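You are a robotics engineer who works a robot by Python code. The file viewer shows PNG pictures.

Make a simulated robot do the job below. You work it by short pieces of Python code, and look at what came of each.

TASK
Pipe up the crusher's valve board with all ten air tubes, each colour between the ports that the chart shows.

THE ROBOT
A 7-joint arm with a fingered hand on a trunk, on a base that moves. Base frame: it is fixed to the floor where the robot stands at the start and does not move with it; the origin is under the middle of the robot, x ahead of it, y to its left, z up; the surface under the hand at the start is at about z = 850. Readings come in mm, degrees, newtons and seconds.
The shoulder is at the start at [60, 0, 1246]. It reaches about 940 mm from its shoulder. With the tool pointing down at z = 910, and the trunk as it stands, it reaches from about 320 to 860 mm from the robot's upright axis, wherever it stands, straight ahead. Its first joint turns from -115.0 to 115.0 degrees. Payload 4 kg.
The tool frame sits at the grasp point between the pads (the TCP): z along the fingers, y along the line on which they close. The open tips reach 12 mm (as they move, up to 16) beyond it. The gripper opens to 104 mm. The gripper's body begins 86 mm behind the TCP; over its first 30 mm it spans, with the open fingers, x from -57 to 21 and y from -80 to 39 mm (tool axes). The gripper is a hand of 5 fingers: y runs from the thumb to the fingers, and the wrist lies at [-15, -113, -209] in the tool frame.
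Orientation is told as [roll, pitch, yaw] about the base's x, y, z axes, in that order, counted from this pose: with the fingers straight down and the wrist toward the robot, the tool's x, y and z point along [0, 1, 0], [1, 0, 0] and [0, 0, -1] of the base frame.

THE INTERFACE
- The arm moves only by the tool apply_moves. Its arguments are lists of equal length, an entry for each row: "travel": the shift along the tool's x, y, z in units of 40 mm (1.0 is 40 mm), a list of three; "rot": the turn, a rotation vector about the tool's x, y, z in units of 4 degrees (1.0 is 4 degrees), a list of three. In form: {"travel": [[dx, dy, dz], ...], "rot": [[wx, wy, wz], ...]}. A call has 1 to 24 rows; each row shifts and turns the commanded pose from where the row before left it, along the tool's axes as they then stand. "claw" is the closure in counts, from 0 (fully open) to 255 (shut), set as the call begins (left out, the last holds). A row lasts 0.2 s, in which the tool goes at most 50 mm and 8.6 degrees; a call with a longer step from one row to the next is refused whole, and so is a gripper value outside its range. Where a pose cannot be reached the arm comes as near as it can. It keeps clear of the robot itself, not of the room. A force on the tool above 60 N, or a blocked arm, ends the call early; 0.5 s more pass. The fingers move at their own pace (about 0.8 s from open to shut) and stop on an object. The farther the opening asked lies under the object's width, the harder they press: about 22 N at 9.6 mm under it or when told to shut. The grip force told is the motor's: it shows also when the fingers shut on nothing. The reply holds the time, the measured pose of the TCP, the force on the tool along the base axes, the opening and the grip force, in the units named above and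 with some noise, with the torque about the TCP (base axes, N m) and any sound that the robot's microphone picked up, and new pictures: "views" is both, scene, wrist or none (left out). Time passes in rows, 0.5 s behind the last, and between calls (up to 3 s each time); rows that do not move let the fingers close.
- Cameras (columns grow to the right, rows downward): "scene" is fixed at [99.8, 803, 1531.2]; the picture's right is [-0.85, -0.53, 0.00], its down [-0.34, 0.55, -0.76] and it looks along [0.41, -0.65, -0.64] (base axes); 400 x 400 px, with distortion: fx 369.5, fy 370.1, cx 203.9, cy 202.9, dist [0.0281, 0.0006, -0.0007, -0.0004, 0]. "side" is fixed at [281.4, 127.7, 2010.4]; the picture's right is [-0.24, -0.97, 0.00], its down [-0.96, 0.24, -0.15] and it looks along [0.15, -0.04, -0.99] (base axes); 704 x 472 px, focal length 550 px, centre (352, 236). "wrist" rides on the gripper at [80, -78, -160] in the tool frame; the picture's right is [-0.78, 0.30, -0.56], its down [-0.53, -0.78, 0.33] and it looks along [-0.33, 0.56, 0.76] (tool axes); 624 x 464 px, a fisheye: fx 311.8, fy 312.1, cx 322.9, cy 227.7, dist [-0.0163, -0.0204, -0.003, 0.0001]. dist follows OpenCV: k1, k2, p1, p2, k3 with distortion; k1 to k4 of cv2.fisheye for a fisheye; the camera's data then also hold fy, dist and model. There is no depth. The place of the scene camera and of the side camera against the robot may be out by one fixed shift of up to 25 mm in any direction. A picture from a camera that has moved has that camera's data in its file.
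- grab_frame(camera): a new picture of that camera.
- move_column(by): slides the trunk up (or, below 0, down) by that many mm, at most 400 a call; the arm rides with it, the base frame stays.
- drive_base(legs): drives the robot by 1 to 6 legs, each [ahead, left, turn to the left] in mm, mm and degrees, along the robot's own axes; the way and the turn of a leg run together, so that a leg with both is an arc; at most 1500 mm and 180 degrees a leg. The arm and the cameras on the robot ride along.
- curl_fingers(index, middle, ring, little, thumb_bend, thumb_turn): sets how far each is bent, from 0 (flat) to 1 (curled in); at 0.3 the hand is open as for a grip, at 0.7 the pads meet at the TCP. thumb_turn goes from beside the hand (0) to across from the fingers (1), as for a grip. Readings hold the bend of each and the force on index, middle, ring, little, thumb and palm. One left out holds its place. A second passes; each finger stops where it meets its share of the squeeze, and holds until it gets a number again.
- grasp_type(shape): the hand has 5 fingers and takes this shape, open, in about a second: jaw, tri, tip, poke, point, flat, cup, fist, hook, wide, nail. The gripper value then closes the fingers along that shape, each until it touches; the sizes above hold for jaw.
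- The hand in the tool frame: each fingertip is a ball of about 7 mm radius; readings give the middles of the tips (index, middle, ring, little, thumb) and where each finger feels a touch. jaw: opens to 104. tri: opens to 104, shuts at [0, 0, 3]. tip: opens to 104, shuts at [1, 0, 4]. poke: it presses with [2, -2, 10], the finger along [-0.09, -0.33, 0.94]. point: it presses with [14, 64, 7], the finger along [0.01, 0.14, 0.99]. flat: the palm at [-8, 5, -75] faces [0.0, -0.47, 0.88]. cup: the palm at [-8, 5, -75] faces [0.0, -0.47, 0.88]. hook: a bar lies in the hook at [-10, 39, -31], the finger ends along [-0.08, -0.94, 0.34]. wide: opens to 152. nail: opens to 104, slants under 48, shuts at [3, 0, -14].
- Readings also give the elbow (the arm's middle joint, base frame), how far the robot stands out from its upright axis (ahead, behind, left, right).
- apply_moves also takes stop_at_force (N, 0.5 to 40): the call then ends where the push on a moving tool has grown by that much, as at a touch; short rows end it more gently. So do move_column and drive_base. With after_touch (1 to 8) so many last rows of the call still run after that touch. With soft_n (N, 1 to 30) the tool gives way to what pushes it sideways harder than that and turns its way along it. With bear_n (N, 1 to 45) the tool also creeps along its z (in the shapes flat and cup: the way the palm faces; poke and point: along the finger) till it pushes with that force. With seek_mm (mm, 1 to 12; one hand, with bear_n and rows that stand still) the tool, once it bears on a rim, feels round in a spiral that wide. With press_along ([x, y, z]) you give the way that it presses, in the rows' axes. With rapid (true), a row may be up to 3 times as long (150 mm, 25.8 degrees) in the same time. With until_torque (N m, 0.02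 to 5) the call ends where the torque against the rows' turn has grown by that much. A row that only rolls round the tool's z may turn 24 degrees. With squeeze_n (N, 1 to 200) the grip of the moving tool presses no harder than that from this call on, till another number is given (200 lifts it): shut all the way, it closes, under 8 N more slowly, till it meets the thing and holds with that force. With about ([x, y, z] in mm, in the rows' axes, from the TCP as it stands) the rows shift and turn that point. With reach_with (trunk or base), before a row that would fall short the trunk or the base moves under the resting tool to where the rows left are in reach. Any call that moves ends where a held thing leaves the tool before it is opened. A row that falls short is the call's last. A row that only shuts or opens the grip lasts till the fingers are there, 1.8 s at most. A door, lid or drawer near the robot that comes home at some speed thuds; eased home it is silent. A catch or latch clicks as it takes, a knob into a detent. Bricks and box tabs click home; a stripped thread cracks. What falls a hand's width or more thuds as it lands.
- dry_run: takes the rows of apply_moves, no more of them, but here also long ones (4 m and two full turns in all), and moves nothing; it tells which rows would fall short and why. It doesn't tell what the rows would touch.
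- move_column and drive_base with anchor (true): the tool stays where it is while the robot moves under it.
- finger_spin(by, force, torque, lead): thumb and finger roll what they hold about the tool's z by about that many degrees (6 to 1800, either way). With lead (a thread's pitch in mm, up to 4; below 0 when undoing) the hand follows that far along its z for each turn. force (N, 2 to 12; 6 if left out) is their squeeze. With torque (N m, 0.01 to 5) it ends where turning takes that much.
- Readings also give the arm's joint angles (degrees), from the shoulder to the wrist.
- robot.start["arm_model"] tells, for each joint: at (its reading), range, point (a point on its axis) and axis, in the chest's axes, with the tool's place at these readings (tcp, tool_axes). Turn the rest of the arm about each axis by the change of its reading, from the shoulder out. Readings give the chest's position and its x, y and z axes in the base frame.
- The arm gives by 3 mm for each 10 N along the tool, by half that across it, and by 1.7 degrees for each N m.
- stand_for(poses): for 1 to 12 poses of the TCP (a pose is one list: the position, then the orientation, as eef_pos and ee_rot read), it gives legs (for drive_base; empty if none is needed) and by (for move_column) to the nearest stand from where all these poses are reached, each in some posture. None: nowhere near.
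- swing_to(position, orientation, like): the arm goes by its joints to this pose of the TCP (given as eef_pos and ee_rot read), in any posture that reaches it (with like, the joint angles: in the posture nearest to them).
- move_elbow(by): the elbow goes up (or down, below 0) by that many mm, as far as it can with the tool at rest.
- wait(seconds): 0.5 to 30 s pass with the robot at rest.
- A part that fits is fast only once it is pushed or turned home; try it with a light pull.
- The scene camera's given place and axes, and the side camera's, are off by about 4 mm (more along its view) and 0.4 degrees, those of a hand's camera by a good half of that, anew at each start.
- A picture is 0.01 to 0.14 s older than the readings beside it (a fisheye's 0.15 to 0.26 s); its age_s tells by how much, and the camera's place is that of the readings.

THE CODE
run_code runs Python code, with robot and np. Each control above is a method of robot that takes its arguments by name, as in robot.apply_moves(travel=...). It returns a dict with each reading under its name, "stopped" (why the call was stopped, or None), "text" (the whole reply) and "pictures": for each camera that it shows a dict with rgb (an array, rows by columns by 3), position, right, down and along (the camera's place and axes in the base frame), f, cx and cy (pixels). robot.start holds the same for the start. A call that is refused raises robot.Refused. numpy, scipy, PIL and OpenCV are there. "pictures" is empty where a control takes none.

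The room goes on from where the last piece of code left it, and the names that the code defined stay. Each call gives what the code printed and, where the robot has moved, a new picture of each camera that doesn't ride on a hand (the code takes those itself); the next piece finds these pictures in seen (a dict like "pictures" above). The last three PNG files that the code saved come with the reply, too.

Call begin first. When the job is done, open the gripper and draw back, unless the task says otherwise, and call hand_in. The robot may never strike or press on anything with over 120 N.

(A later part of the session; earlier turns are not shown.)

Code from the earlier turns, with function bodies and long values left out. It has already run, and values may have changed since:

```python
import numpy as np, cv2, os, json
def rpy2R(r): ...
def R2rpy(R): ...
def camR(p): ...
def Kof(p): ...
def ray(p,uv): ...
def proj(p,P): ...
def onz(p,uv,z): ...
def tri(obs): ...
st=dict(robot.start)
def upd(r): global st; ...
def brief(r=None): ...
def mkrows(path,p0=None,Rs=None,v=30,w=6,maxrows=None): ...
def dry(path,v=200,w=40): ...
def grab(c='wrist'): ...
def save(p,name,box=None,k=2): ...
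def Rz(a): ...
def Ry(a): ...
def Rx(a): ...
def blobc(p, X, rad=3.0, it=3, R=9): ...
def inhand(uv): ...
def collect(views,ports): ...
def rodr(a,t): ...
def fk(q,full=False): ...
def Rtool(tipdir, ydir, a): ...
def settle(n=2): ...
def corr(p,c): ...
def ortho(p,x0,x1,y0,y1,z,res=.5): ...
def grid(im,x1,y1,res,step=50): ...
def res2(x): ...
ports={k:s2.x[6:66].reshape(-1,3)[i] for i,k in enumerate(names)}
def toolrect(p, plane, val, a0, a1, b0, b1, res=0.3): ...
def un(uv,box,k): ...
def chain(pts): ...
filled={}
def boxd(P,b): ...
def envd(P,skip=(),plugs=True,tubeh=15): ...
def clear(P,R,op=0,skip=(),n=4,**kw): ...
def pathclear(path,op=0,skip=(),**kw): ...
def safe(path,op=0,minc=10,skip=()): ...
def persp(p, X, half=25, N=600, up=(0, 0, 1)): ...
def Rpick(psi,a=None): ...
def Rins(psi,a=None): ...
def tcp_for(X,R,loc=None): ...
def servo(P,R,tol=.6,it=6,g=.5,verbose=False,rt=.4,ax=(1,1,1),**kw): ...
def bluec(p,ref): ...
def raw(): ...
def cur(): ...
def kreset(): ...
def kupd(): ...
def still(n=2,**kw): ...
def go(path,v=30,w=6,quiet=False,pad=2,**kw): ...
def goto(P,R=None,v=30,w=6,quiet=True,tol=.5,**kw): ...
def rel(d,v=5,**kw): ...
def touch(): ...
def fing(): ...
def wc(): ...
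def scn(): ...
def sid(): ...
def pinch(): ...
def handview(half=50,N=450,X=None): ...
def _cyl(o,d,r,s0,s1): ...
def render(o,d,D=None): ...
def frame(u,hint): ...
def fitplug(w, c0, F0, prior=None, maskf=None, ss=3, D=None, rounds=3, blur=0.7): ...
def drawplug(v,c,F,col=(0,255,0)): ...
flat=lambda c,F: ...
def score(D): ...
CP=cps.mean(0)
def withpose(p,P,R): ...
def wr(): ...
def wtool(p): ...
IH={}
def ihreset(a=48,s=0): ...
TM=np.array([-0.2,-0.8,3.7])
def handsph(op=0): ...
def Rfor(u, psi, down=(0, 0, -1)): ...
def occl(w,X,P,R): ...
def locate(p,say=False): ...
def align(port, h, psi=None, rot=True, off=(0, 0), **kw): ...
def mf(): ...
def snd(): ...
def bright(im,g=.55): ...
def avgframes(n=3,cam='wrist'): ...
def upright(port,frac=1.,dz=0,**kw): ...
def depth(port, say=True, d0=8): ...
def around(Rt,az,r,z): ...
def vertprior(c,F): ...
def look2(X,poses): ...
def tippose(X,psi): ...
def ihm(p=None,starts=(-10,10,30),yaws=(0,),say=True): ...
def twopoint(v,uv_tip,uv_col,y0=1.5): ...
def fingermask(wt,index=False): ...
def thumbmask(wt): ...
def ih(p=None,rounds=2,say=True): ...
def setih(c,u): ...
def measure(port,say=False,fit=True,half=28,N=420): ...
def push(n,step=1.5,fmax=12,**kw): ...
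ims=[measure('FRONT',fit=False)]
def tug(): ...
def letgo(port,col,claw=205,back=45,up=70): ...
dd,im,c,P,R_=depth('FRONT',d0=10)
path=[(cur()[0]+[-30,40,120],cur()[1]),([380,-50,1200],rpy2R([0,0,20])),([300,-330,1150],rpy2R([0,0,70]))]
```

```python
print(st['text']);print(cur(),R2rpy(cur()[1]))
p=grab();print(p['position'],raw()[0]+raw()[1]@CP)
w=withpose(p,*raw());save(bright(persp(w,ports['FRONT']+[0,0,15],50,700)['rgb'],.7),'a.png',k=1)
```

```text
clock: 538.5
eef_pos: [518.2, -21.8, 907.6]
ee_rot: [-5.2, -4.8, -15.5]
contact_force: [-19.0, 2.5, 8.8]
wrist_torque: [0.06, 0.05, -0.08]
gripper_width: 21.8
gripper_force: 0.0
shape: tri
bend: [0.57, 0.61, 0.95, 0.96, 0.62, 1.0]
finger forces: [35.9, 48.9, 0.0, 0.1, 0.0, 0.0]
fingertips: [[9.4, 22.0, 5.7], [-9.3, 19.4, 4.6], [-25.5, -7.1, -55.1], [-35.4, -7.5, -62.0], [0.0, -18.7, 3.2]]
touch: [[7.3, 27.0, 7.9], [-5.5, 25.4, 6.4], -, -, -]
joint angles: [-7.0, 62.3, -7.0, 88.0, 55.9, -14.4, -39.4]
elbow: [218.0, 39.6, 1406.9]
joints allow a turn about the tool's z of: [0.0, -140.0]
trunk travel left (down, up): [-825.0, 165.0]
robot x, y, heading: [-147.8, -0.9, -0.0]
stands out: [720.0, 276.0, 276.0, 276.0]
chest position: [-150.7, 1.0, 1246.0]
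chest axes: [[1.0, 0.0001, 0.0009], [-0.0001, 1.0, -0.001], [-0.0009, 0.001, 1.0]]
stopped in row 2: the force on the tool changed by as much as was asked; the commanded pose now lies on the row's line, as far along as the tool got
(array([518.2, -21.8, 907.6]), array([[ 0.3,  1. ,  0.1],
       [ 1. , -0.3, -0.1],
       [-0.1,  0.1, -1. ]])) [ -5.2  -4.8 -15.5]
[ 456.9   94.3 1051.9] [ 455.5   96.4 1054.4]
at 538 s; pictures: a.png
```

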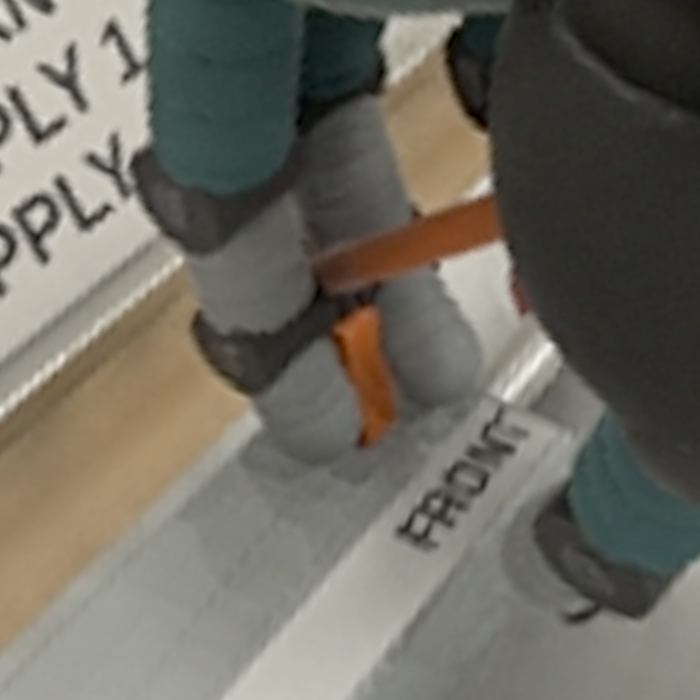

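```python
yt=cur()[1][:,1]*[1,1,0];yt/=np.linalg.norm(yt)
for i in range(7):
    rel(-3*yt,v=3,quiet=True);print(raw()[0],mf(),st['finger forces'],st['fingertips'][:2],snd())
    if max(st['finger forces'])<1 or np.linalg.norm(mf())>28: break
w=wr();save(bright(persp(w,ports['FRONT']+[0,0,15],50,600)['rgb'],.7),'a.png',k=1)
```

```text
[518.3 -21.8 907.7] [-14.8   1.4   6.9] [40.3, 50.3, 0.0, 0.0, 0.0, 0.1] [[9.8, 22.1, 4.8], [-9.3, 17.9, 4.2]] []
[518.3 -21.8 907.7] [-7.1 -0.4  5.5] [40.8, 50.6, 0.0, 0.1, 0.0, 0.1] [[10.1, 21.2, 5.6], [-9.3, 17.9, 4.2]] []
[516.5 -28.2 905.8] [-4.1 -6.2  3.8] [2.8, 17.4, 0.0, 0.0, 0.0, 0.0] [[2.7, 0.6, -1.9], [-3.3, 25.4, 7.1]] []
[514.5 -18.6 907.2] [-6.1 -5.2  4.5] [2.8, 5.6, 0.1, 0.0, 0.0, 0.1] [[12.1, 26.4, 4.6], [-8.6, 9.4, 2.3]] []
[509.6 -18.8 907.1] [-3.1 -1.3  2. ] [0.0, 5.6, 0.0, 0.0, 0.1, 0.1] [[8.1, 14.4, 2.9], [-9.2, 14.8, 4.5]] []
[507.3 -19.  906. ] [-6.1 -2.1  2.5] [0.0, 7.0, 0.1, 0.0, 0.0, 0.1] [[8.0, 15.6, 3.8], [-9.3, 18.7, 4.7]] []
[505.7 -18.2 906. ] [-2.5 -2.7  2.2] [0.1, 2.7, 0.1, 0.1, 0.0, 0.0] [[8.6, 15.8, 4.1], [-8.7, 19.3, 3.2]] []
at 548 s; pictures: scene, side, a.png
```

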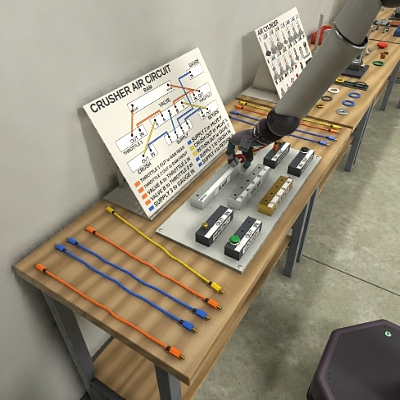

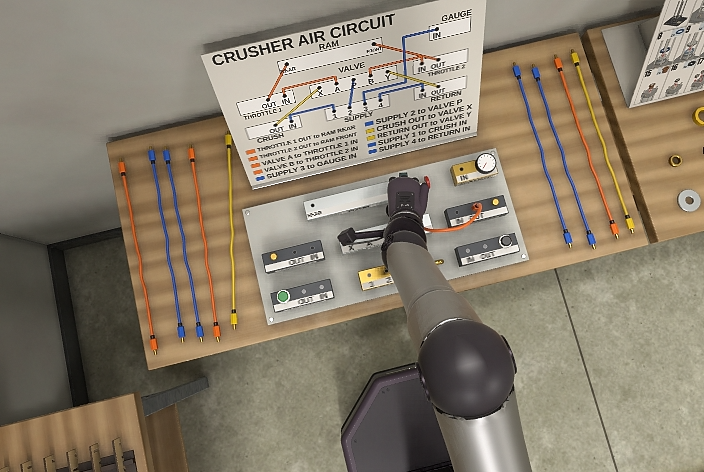

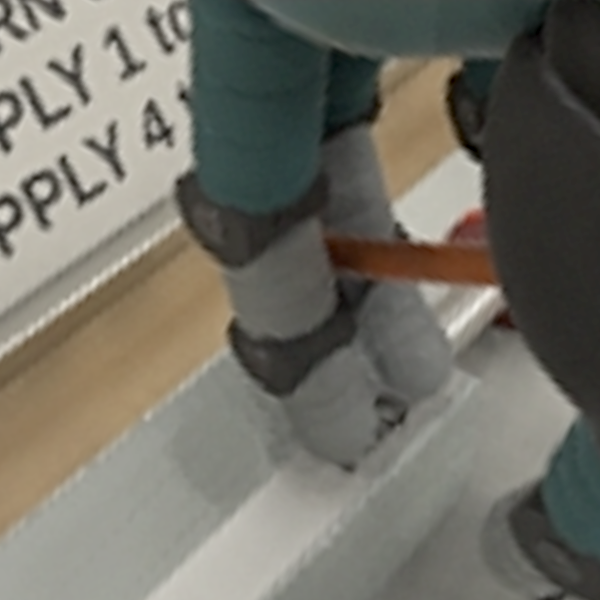

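```python
for d in [-3*yt,-3*yt]+[np.array([0,0,4.])-yt]*10:
    rel(d,v=4,quiet=True);print(raw()[0],mf(),st['finger forces'][:2],snd())
    if np.linalg.norm(mf())>9: break
w=wr();save(bright(persp(w,ports['FRONT']+[0,0,15],70,600)['rgb'],.7),'a.png',k=1)
```

```text
[502.4 -17.  906.6] [ 0.3 -2.1  1.3] [0.0, 1.3] []
[500.  -16.1 905.9] [ 1.6 -2.3  0.2] [0.0, 0.7] []
[499.  -15.6 907.8] [ 2.4 -2.2 -2.2] [0.1, 0.0] []
[498.2 -15.1 910.3] [ 3.7 -2.6 -3.8] [0.0, 0.1] []
[498.  -14.4 915. ] [ 3.7 -2.8 -5.5] [0.1, 0.0] []
[495.6 -14.6 919.2] [ 3.1 -1.8 -4.3] [0.0, 0.1] []
[494.6 -13.8 923.1] [ 3.6 -2.5 -6. ] [0.0, 0.0] []
[493.  -13.9 926.9] [ 2.9 -2.2 -5.1] [0.0, 0.0] []
[494.  -12.5 928.7] [ 3.4 -2.  -7.4] [0.1, 0.0] []
[491.5 -13.9 934.2] [ 2.6 -1.5 -4.8] [0.0, 0.1] []
[491.1 -11.6 937.9] [ 2.1 -1.6 -5. ] [0.0, 0.0] []
[488.9 -13.3 944. ] [ 2.5 -0.9 -5.6] [0.1, 0.0] []
at 561 s; pictures: scene, side, a.png
```

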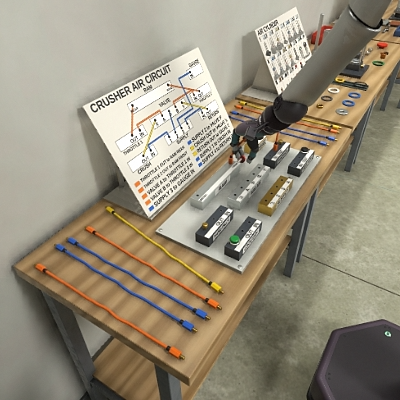

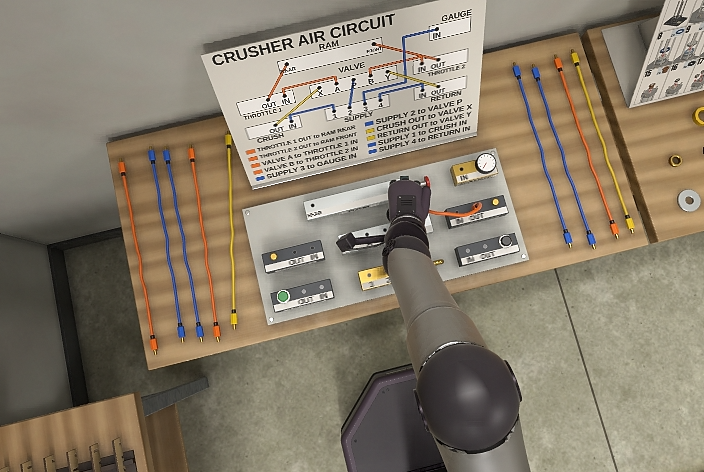

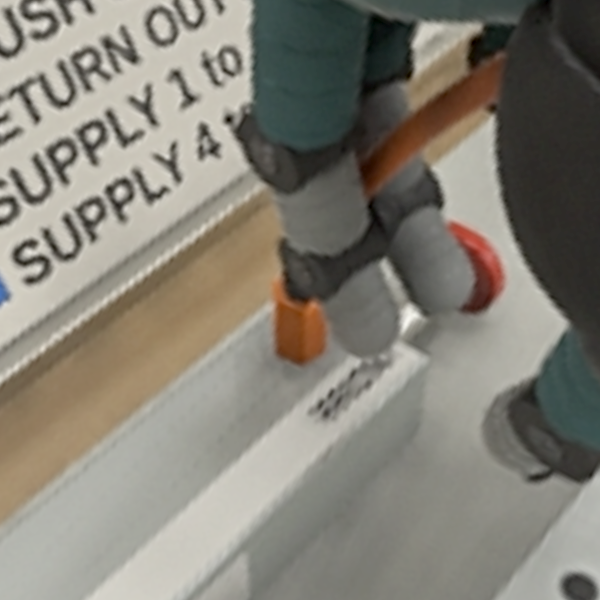

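```python
rel(np.array([0,0,-3.])+2*yt,v=3,quiet=True);print(mf())
for b in (.5,.35,.2):
    upd(robot.curl_fingers(index=b));still(2);print(b,mf(),st['finger forces'],st['fingertips'][:2])
w=wr();save(bright(persp(w,ports['FRONT']+[0,0,25],80,600)['rgb'],.7),'a.png',k=1)
```

```text
[ 0.8 -0.5 -2.2]
0.5 [-0.1 -0.3 -1.5] [0.0, 0.0, 0.1, 0.1, 0.1, 0.1] [[7.3, 25.2, 4.1], [-8.6, 23.0, 5.3]]
0.35 [-0.2 -0.7 -1.9] [0.1, 0.1, 0.1, 0.0, 0.0, 0.0] [[5.9, 31.2, 5.7], [-8.4, 24.9, 5.6]]
0.2 [-0.1 -0.4 -1.8] [0.0, 0.0, 0.0, 0.1, 0.0, 0.1] [[5.9, 31.2, 5.7], [-8.4, 24.9, 5.6]]
at 567 s; pictures: scene, side, a.png
```

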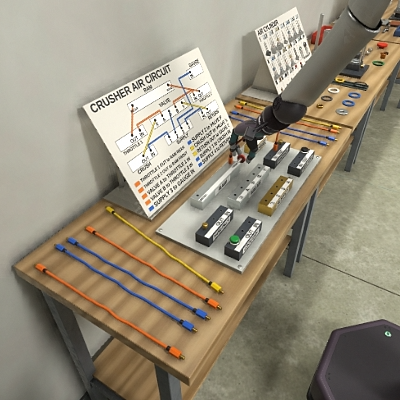

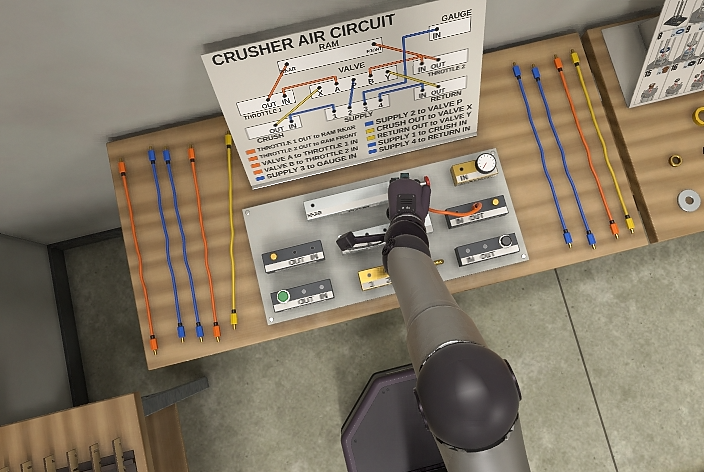

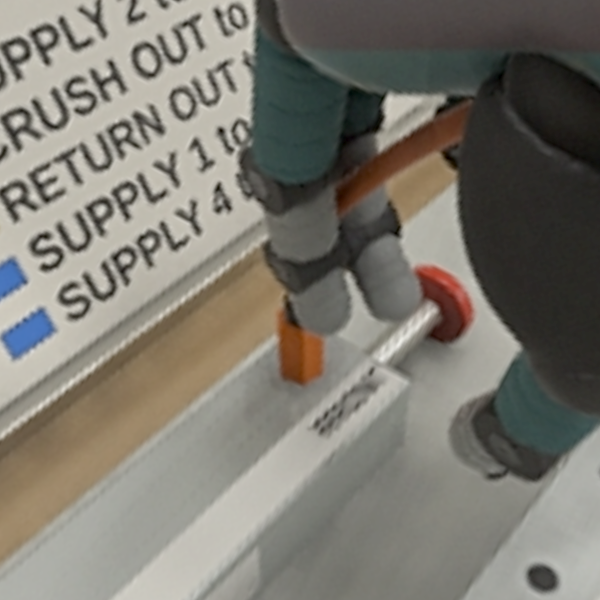

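```python
print(st['bend'])
upd(robot.apply_moves(travel=[[0,0,0]],rot=[[0,0,0]],squeeze_n=200))
for kw in (dict(middle=.8),dict(index=.3,middle=.9),dict(index=.2,middle=.95)):
    upd(robot.curl_fingers(**kw));still(2);print(kw,mf(),st['bend'],st['finger forces'],st['fingertips'][:2])
w=wr();save(bright(persp(w,ports['FRONT']+[0,0,25],80,600)['rgb'],.7),'a.png',k=1)
```

```text
[0.5, 0.55, 0.95, 0.96, 0.62, 1.0]
{'middle': 0.8} [ 0.1 -0.3  0.2] [0.21, 0.8, 0.95, 0.96, 0.46, 1.0] [0.1, 0.0, 0.0, 0.1, 0.1, 0.0] [[8.4, 70.1, -2.1], [-10.1, -8.9, -15.9]]
{'index': 0.3, 'middle': 0.9} [ 0.2 -0.2 -0.1] [0.3, 0.9, 0.95, 0.96, 0.48, 1.0] [0.0, 0.1, 0.0, 0.1, 0.0, 0.0] [[6.1, 57.4, 3.3], [-10.0, -14.0, -37.7]]
{'index': 0.2, 'middle': 0.95} [ 0.1 -0.3 -0.1] [0.22, 0.95, 0.95, 0.96, 0.46, 1.0] [0.1, 0.0, 0.0, 0.1, 0.0, 0.1] [[6.9, 68.4, -1.3], [-9.7, -12.1, -48.6]]
at 573 s; pictures: scene, side, a.png
```

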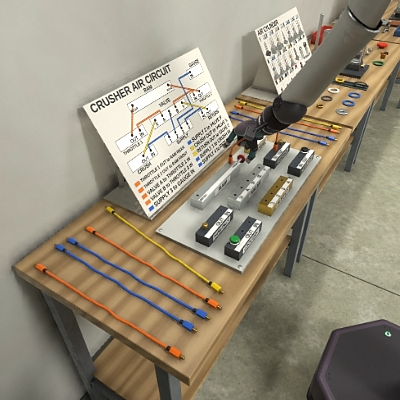

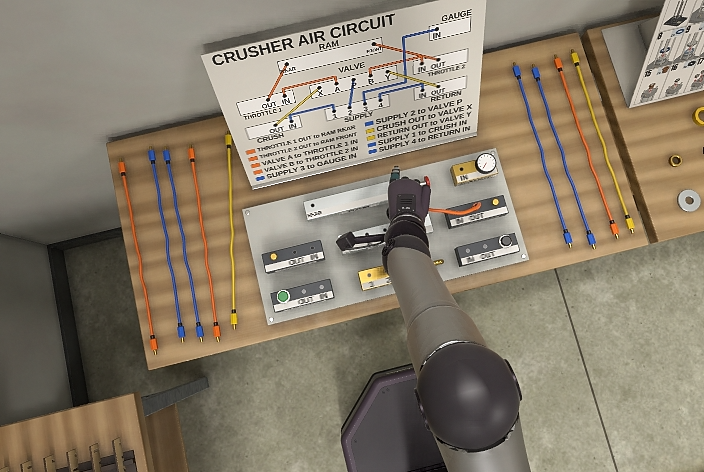

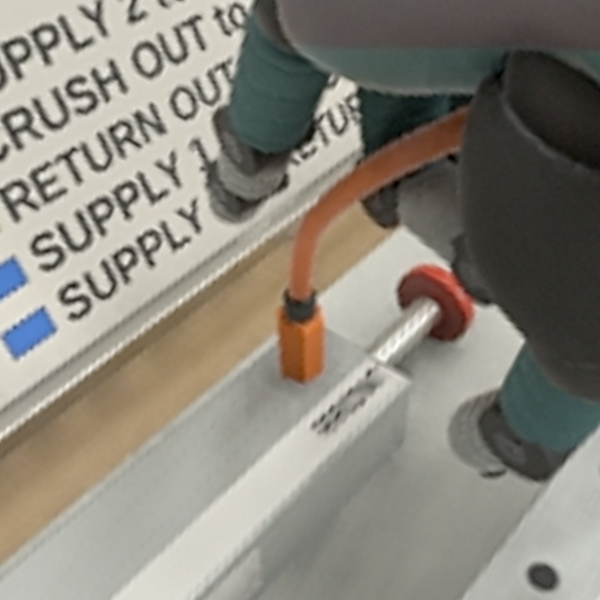

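```python
p_,R_=cur();tgt=ports['FRONT']+[0,0,55]-R_@np.array([8,-5,0]);print(p_,tgt)
go([(tgt,R_)],v=6,stop_at_force=4,pad=0);still(2);print(mf())
upd(robot.curl_fingers(index=.35,middle=.35,ring=.35,little=.35,thumb_bend=.4));still(2);print(mf(),st['bend'])
for i in range(4):
    rel([-3,12,20],v=8,quiet=True);print(raw()[0],mf())
    if np.linalg.norm(mf())>3: break
w=wr();save(w,'a.png',k=1.3);save(grab('scene'),'b.png',box=(200,60,360,220),k=5)
```

```text
[492.4 -13.4 940.7] [544.5 -37.9 948. ]
t 576.3 pos [544.1, -37.2, 951.4] rot [-5.3, -5.1, -15.4] F [0.1, 0.4, 1.4] T [-0.05, 0.0, 0.01] w 73.1 ff [0.0, 0.0, 0.1, 0.1, 0.0, 0.0] stop None ["joints allow a turn about the tool's z of: [0.0, -130.0]"]
[-0.1  0.2  0.8]
[-0.2 -0.2  0.6] [0.34, 0.48, 0.61, 0.73, 0.42, 1.0]
[541.8 -24.8 969.6] [-0.1 -0.2 -0.1]
[538.8 -13.7 989.5] [ 0.  -0.2 -0.1]
[ 535.    -1.9 1009.3] [0.1 0.  0. ]
[ 532.9    9.6 1029.6] [ 0.3 -0.5 -0.1]
at 585 s; pictures: scene, side, a.png, b.png
```

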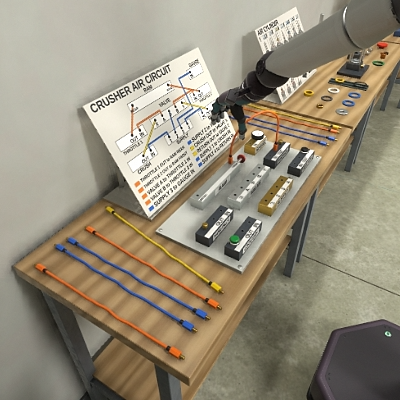

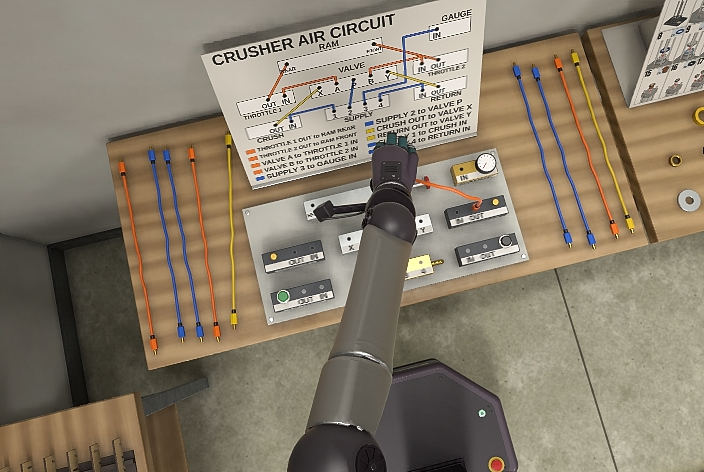

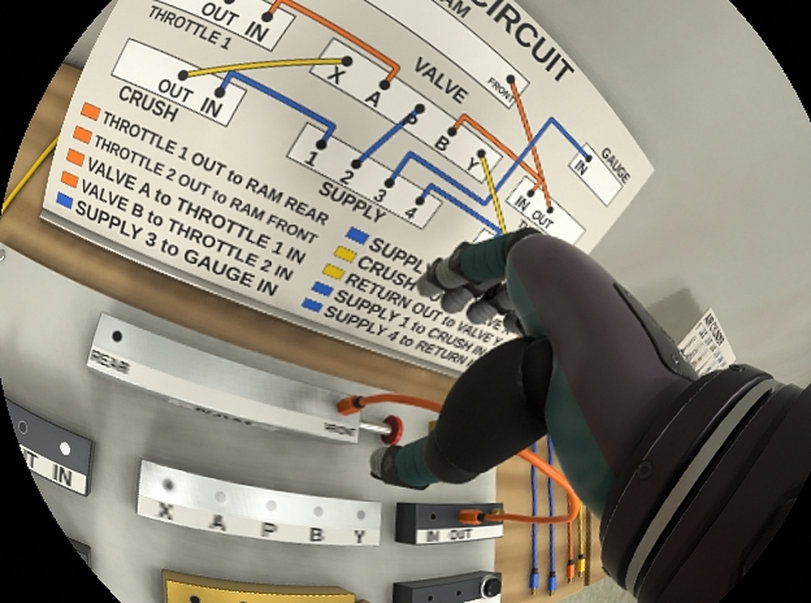

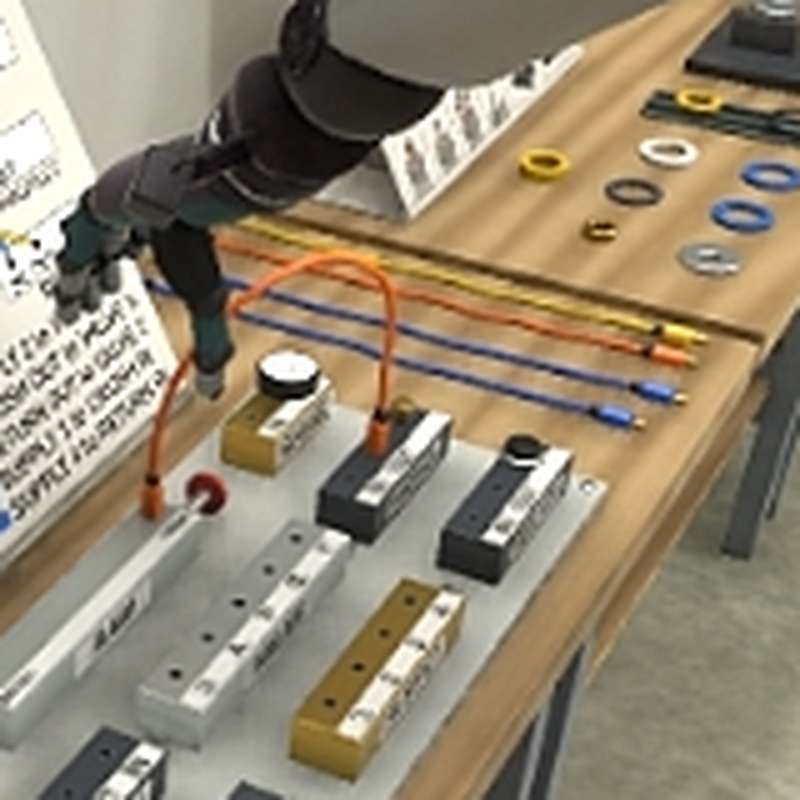

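```python
LOG=[]
def upd(r):
    global st
    if 'eef_pos' in r:
        st=r;f=float(np.linalg.norm(r['contact_force']));LOG.append((r['clock'],f,r['stopped'],[l for l in r['text'].split('\n') if l.startswith('heard')]))
        if f>20 or (r['stopped'] and 'as much as was asked' not in r['stopped']): print('!!',r['clock'],r['contact_force'],r['stopped'])
        if LOG[-1][3]: print('>>',LOG[-1][3])
    return r
def base_to(x,y,anchor=False):
    bx,by,h=st['robot x, y, heading'];d=Rz(-h)@[x-bx,y-by,0]
    upd(robot.drive_base(legs=[[float(d[0]),float(d[1]),float(-h)]],anchor=anchor));kreset();still(2);print('base',st['robot x, y, heading'],st['eef_pos'])
dd,im,c,P,R_=depth('FRONT',d0=10)
rel([-30,0,110],v=20,quiet=True)
upd(robot.grasp_type(shape='tri'));still(3,claw=205,squeeze_n=3)
go([([420,-30,1180],rpy2R([0,0,20])),([330,-130,1160],rpy2R([0,0,60]))],quiet=True)
base_to(-148,-200)
save(im,'a.png',k=1)
sd=sid();save(grid(ortho(sd,280,800,-560,-240,856,res=.6),800,-240,.6),'b.png',k=1)
```

```text
FRONT depth 10.9 tilt [ 0.3 -3.2] e 0.26
base [-150.5, -195.6, -0.4] [329.5, -328.7, 1161.2]
at 596 s; pictures: scene, side, a.png, b.png
```

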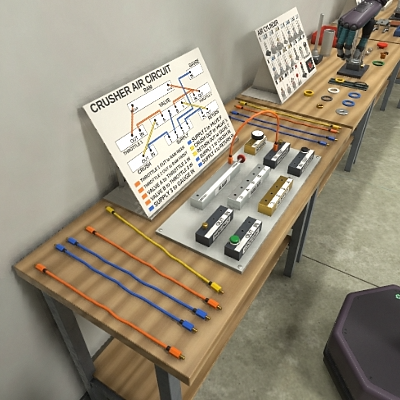

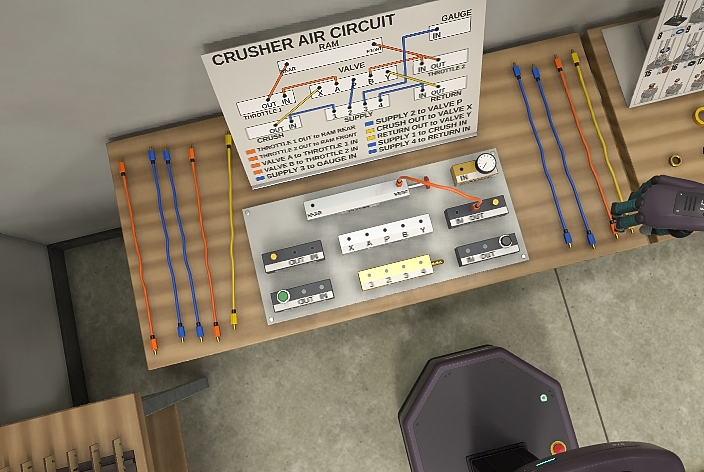

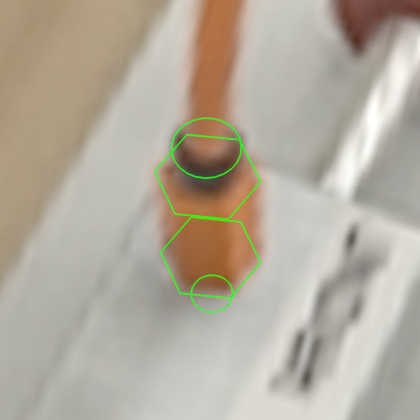

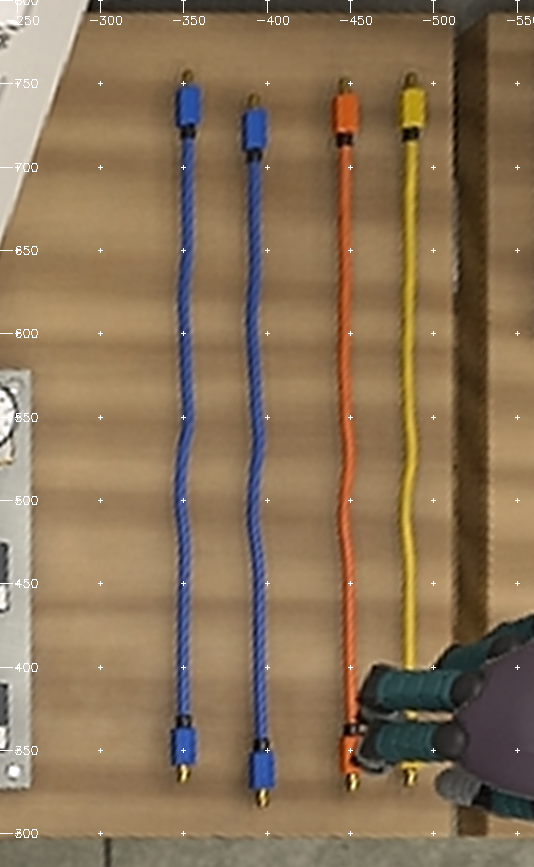

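```python
def pullout(X0,xend=275):
    R=rpy2R([0,0,90]);X0=np.array([X0[0],X0[1],856.])
    path=[(tcp_for(X0+[25,0,130],R,TM),R),(tcp_for(X0+[25,0,45],R,TM),R)]
    if not safe(path,op=10): return None
    go(path,claw=205,squeeze_n=3,quiet=True);goto(path[-1][0],R);w=wr()
    c,F,e=fitplug(w,X0,frame([-1,0,0],[0,1,0]),prior=flat,rounds=4);print('flat',c,F[:,2]*100,round(e,2))
    ims=[drawplug(persp(w,c,35,330),c,F)]
    if np.linalg.norm(c-X0)>12 or e>.5: return ims
    goto(tcp_for(c+[0,0,20],R,TM),R,v=15);goto(tcp_for(c+[0,0,7],R,TM),R,v=5)
    rel([0,0,-6],v=1,stop_at_force=2.5,pad=0,quiet=True);still(2);z=(cur()[0]+R@TM)[2]
    if mf()[2]>2: rel([0,0,.8],v=1,quiet=True)
    still(8,claw=255,squeeze_n=3);print('pinch z %.1f'%z,end=' ');fing()
    p_,_=cur();dx=xend-c[0]
    go([(p_+[dx+9,0,0],R),(p_+[dx,0,-4],R)],v=5,quiet=True);fing()
    still(4,claw=205);rel([0,0,25],v=10,quiet=True)
    R=Rpick(90,52);goto(tcp_for([xend+38,c[1]-8,885],R,TM),R,v=15);w=wr()
    c,F,e=fitplug(w,[xend+1,c[1],852],frame([-1,0,-.08],[0,1,0]),rounds=4,prior=lambda c,F:np.array([(c[2]-851.5)/1.]));print('edge',c,F[:,2]*100,round(e,2))
    ims.append(drawplug(persp(w,c,35,330),c,F));IH.update(ec=c,eF=F,ee=e)
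    return ims
def gripedge(a=56,s=1.,sq=13):
    c,F=IH['ec'],IH['eF'];R=Rtool(F[:,2],[0,1,0],a);P=tcp_for(c-F[:,2]*s,R,TM);print(clear(P,R,op=8,n=2))
    goto(P+[-8,0,25],R,v=15);goto(P+[-3,0,0],R,v=5);goto(P,R,v=2,tol=.4)
    ihreset(a,s);ims=[ih()];IH['held']=True
    still(8,claw=255,squeeze_n=3);ih();fing()
    rel([0,0,8],v=4,quiet=True,claw=255,squeeze_n=7);still(2);ih(say=False);still(4,claw=255,squeeze_n=sq);fing();ims.append(ih())
    return [cv2.resize(i,(330,330)) for i in ims]
ims=pullout([352,-351])
if ims: save(np.hstack(ims),'a.png',k=1)
```

```text
flat [ 353.  -350.6  856. ] [-100.    -0.9   -0.1] 0.25
t 604.2 pos [353.2, -348.8, 861.7] rot [0.1, 0.0, 90.0] F [-0.3, -0.5, -0.4] T [0.03, 0.03, 0.02] w 21.4 ff [0.0, 0.0, 0.1, 0.0, 0.1, 0.0] stop stopped in row 6: the force on the tool changed by as much as was asked; the commanded pose now lies on the row's line, as far along as the tool got ["joints allow a turn about the tool's z of: [110.0, -100.0]", "stopped in row 6: the force on the tool changed by as much as was asked; the commanded pose now lies on the row's line, as far along as the tool got"]
pinch z 857.9 w 8.0 gf 3.1 ff [1.1, 1.8, 0.0, 0.0, 5.5, 0.1] tips [8.5, 10.9, 3.5] [0.3, -14.5, 3.0] ['touch: [[8.4, 4.7, 5.9], [-7.5, 4.8, 6.2], -, -, [0.5, -10.8, 8.2]]'] F [-0.8, -1.0, 2.0]
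w 7.0 gf 3.5 ff [0.1, 0.8, 0.0, 0.0, 0.8, 0.0] tips [8.4, 8.5, 3.5] [0.4, -8.5, 2.8] ['touch: [-, [-8.0, 3.2, 6.3], -, -, [-1.1, -4.1, 6.5]]'] F [0.4, 0.1, 0.4]
edge [ 274.4 -351.7  850.1] [-98.1  12.  -15.5] 0.15
at 615 s; pictures: scene, side, a.png
```

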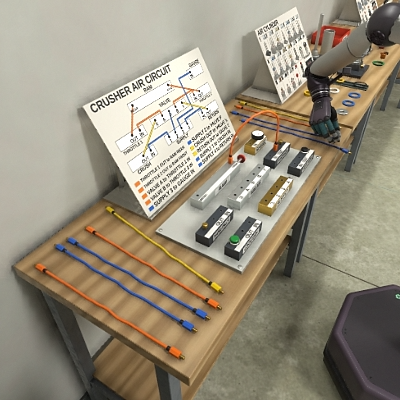

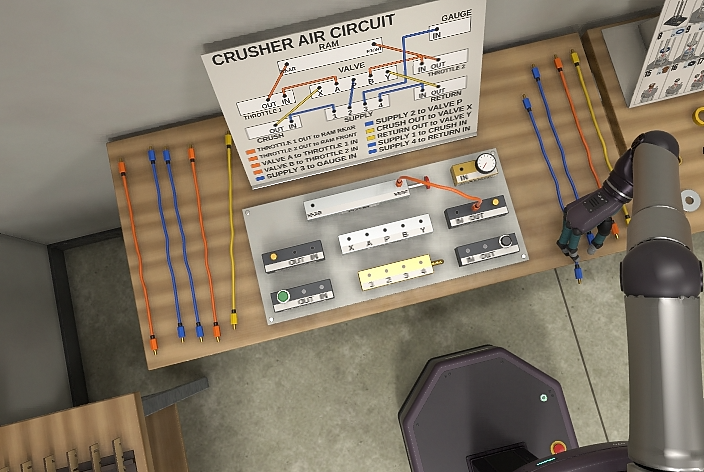

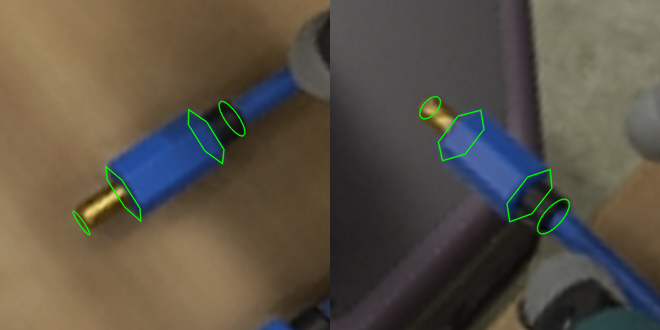

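```python
ims=gripedge(sq=14)
def tiltpose(X,psi,az=0,tilt=0):
    # plug tip at X; the tube end of the plug leans toward azimuth az by tilt degrees
    t=np.radians(tilt);d=-np.array([np.sin(t)*np.cos(np.radians(az)),np.sin(t)*np.sin(np.radians(az)),np.cos(t)])
    R=Rfor(IH['u'],psi,d);return (np.array(X,float)-R@IH['tip'],R)
path=[tiltpose([270,-350,900],90,0,70),tiltpose([320,-350,1000],90,0,25),tiltpose([350,-350,1100],85,0,5),tiltpose([350,-350,1170],75,-15,5)]
if safe(path,minc=5):
    go(path[:2],v=15,w=6,quiet=True);ims.append(cv2.resize(ih(),(330,330)))
    go(path[2:],v=15,w=6,quiet=True);still(5);fing();ims.append(cv2.resize(ih(),(330,330)))
save(np.hstack(ims),'a.png',k=1)
```

```text
[(3.1, 'mid', 'table'), (14.7, 'curl', 'table')]
inhand a 54.2 yaw 0.7 s 0.3 c [-0.1 -1.2  4.1] tip [17.6 -0.9 16.9] e 0.19
inhand a 48.7 yaw -0.3 s 0.3 c [-0.1 -2.2  4. ] tip [16.3 -2.3 18.3] e 0.22
w 5.4 gf 3.1 ff [1.8, 1.6, 0.0, 0.0, 3.4, 0.1] tips [9.4, 9.1, 5.1] [0.3, -13.8, 3.0] ['touch: [[7.2, 3.4, 7.0], [-7.4, 5.3, 1.7], -, -, [-1.1, -7.6, 4.1]]'] F [0.4, 0.7, 0.5]
w 3.5 gf 9.6 ff [4.2, 5.0, 0.0, 0.0, 8.5, 0.0] tips [9.4, 8.1, 3.9] [0.0, -13.7, 2.2] ['touch: [[6.4, 4.1, 6.7], [-6.8, 4.9, 3.3], -, -, [-1.4, -8.2, 4.5]]'] F [0.2, 0.5, -0.1]
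inhand a 46.9 yaw -1.2 s 0.4 c [-0.2 -2.   4.2] tip [15.7 -2.4 19.1] e 0.26
inhand a 51.0 yaw 0.9 s 0.3 c [-0.1 -2.3  4.1] tip [16.9 -2.  17.8] e 0.24
w 4.3 gf 10.1 ff [4.5, 5.9, 0.1, 0.1, 8.8, 0.0] tips [8.9, 8.1, 3.9] [0.9, -12.4, 3.5] ['touch: [[6.7, 4.6, 7.4], [-7.1, 5.0, 2.8], -, -, [-1.2, -7.1, 5.2]]'] F [-0.1, -0.4, -0.7]
inhand a 54.2 yaw -0.5 s 0.1 c [-0.3 -2.5  4.1] tip [17.3 -2.7 16.9] e 0.29
at 634 s; pictures: scene, side, a.png
```

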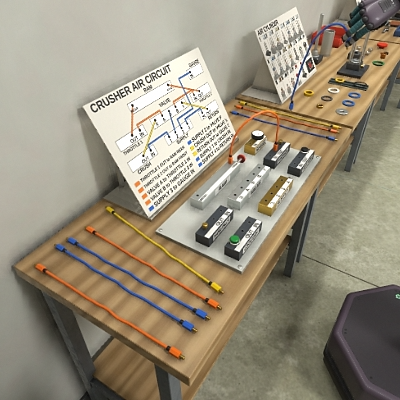

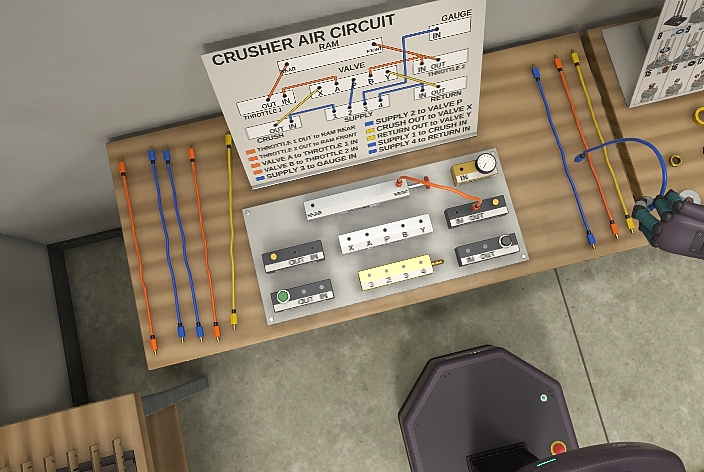

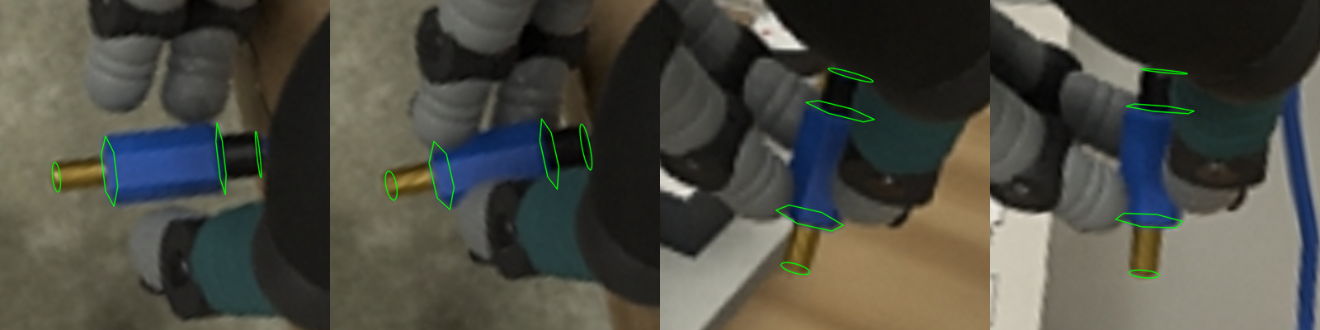

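```python
still(5,claw=255,squeeze_n=20);fing();ims=[ih()]
path=[tiltpose([350,-320,1190],70,-70,15),tiltpose([340,-280,1190],60,-120,20)]
if safe(path,minc=5):
    go(path,v=15,w=4,quiet=True);still(5);fing();ims.append(ih());print(st['joint angles'])
save(np.hstack(ims),'a.png',k=.8)
```

```text
w 4.8 gf 14.3 ff [5.2, 9.1, 0.1, 0.1, 13.1, 0.0] tips [8.9, 6.4, 3.8] [-1.0, -12.7, 3.0] ['touch: [[6.6, 3.5, 6.6], [-6.9, 5.3, 2.7], -, -, [-0.6, -7.5, 3.8]]'] F [0.1, -0.6, -1.0]
inhand a 55.4 yaw -4.1 s 0.1 c [-0.5 -2.1  4.2] tip [17.4 -3.7 16.6] e 0.34
w 3.1 gf 13.7 ff [0.1, 11.4, 0.0, 0.0, 13.5, 0.0] tips [8.2, 3.7, 2.7] [6.1, -6.4, 2.9] ['touch: [-, [-6.8, 5.1, 3.8], -, -, [3.4, -3.0, 1.9]]'] F [-0.2, 0.2, -2.0]
inhand a 26.3 yaw 15.2 s 2.6 c [ 1.4 -0.7  5.9] tip [10.7  5.  24.8] e 0.45
[104.7, 82.5, 97.0, 138.0, 41.4, -17.4, -169.6]
at 644 s; pictures: scene, side, a.png
```

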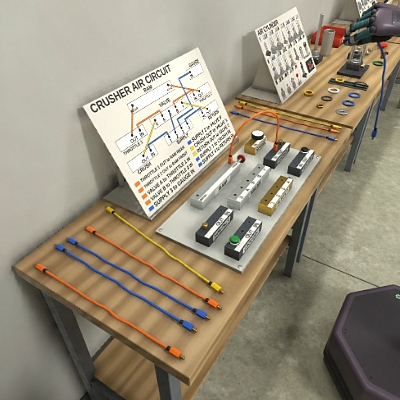

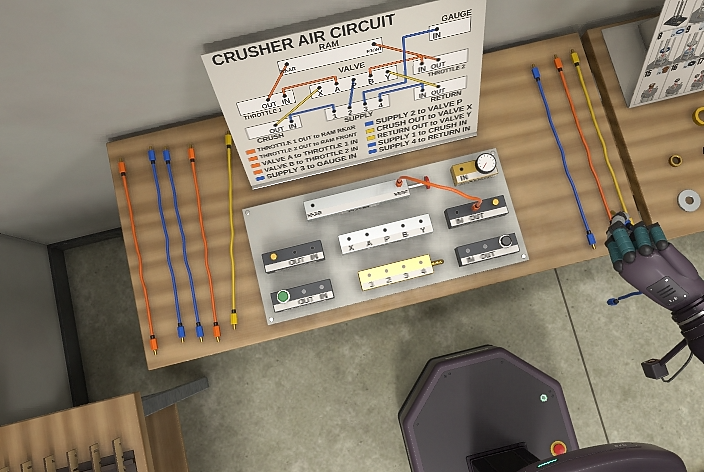

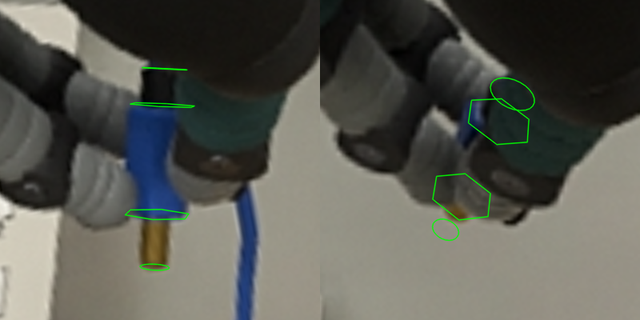

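```python
save(handview(half=70,N=480),'a.png',k=1);save(grab(),'b.png',k=1.5)
print(tri([(scn(),(374,135)),(sid(),(613,302))]),st['elbow'],cur()[0],R2rpy(cur()[1]))
```

```text
(array([ 205.7, -371.6,  918.7]), [0.07578477263513311, 0.13843577349323585]) [-181.9, -530.5, 1290.5] [ 333.3 -284.4 1213.2] [-55.4 -24.   60. ]
at 649 s; pictures: a.png, b.png
```

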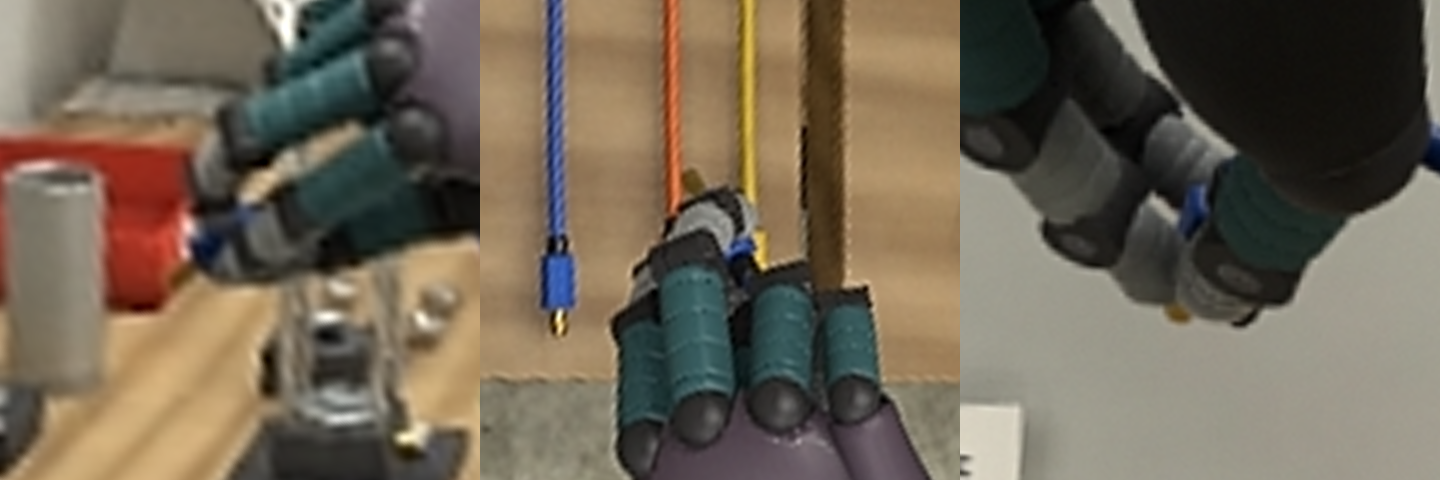

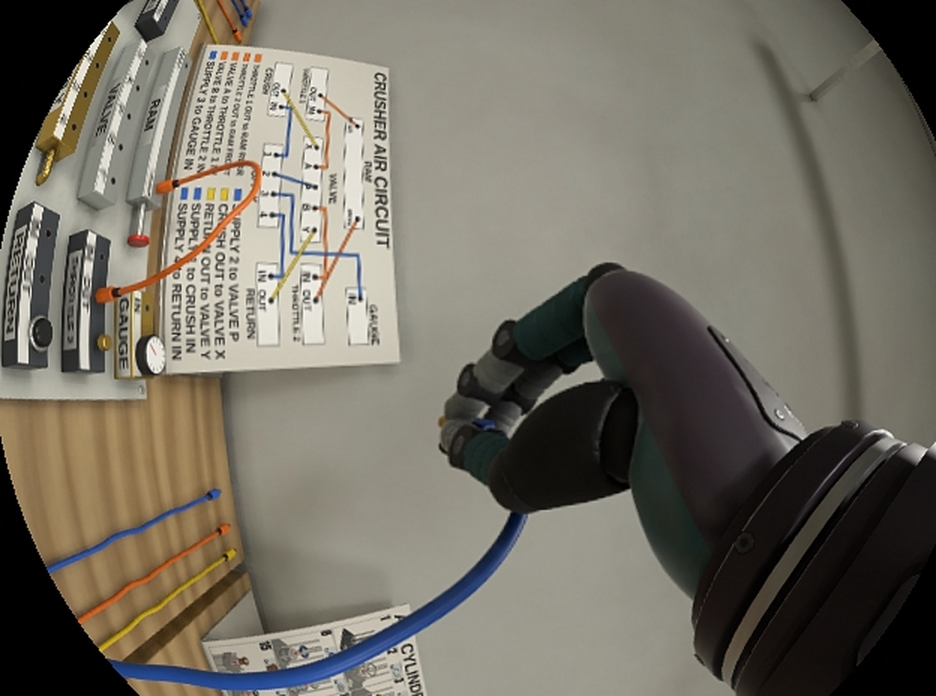

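```python
p_,R_=cur()
path=[([560,-262,1205],R_),([720,-275,1195],rpy2R([-45,-12,65])),([700,-300,1130],rpy2R([-30,0,75]))]
print(dry(path),pathclear(path))
if safe(path,minc=15):
    go(path,v=25,w=5);fing();print(st['joint angles'])
    save(grab('scene'),'b.png',box=(180,0,380,180),k=4.5)
```

```text
every row is in reach
fingertips at the last pose, as now bent (base frame): [[695.0, -293.0, 1123.0], [713.0, -294.0, 1131.0], [688.0, -299.0, 1199.0], [696.0, -303.0, 1209.0], [694.0, -304.0, 1125.0]] (65.0, 'mid', 'wall', [720.0, -275.0, 1195.0])
t 657.5 pos [701.7, -298.5, 1129.1] rot [-30.1, 0.0, 75.0] F [0.5, 0.1, -1.1] T [0.0, 0.0, -0.01] w 1.7 ff [0.1, 12.1, 0.0, 0.0, 19.8, 0.0] stop None ['mean force: [-0.47, -0.31, -0.18]', 'touch: [-, [-7.9, 3.2, 3.5], -, -, [4.6, -1.1, 3.0]]', "joints allow a turn about the tool's z of: [170.0, 0.0]"]
w 1.7 gf 20.1 ff [0.1, 12.1, 0.0, 0.0, 19.8, 0.0] tips [8.1, 6.0, 3.4] [6.7, -4.9, 1.7] ['touch: [-, [-7.9, 3.2, 3.5], -, -, [4.6, -1.1, 3.0]]'] F [0.5, 0.1, -1.1]
[16.2, 81.8, 21.2, 4.4, 19.0, 69.4, -106.4]
at 658 s; pictures: scene, side, b.png
```

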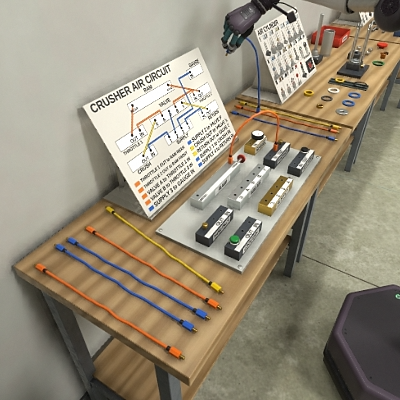

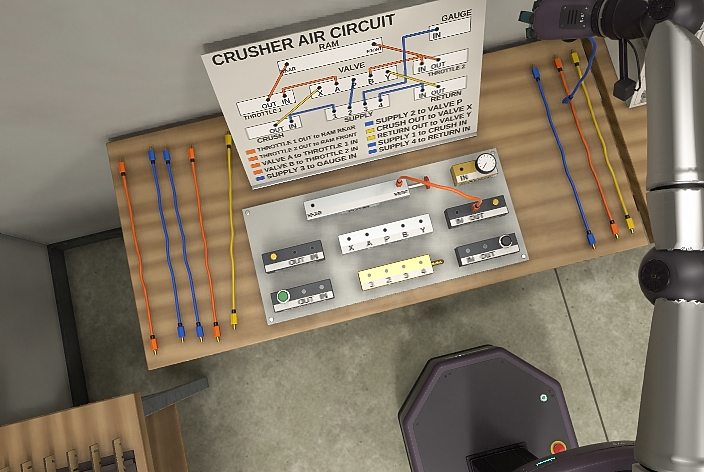

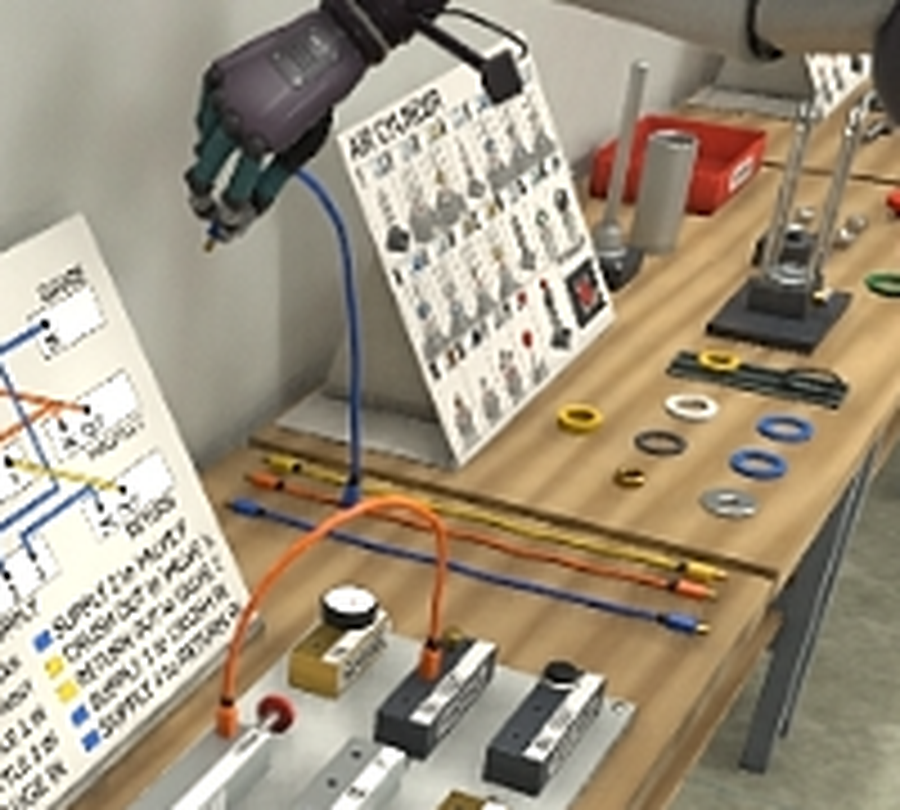

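```python
path=[([680,-290,1185],rpy2R([-30,0,75])),([660,-215,1185],rpy2R([-25,0,80])),([620,-215,1170],rpy2R([-5,0,90])),([560,-225,1120],rpy2R([15,0,100]))]
if safe(path,minc=15):
    go(path,v=20,w=4);fing();print(st['joint angles'])
    save(grab('scene'),'b.png',box=(180,0,380,180),k=4.5)
```

```text
NOT OK (80.4, 'mid', 'chart', [696.0, -297.0, 1143.0]) would fall short: row 3, 4 (row 3: joint 4 at its end (1 is at the shoulder); short by 19.0 mm and 11.0 degrees; no clear posture reaches the last pose from here; it does with the base 200.0 mm ahead and 0.0 to the left; it does with the tool turned by [5.0, -30.0, 0.0] degrees about the base axes; with reach_with the robot looks for a place from which the rows are in reach)
fingertips at the last pose, as now bent (base frame): [[549.0, -221.0, 1119.0], [569.0, -218.0, 1115.0], [600.0, -221.0, 1178.0], [613.0, -220.0, 1179.0], [553.0, -230.0, 1122.0]]
at 659 s; pictures: scene, side
```

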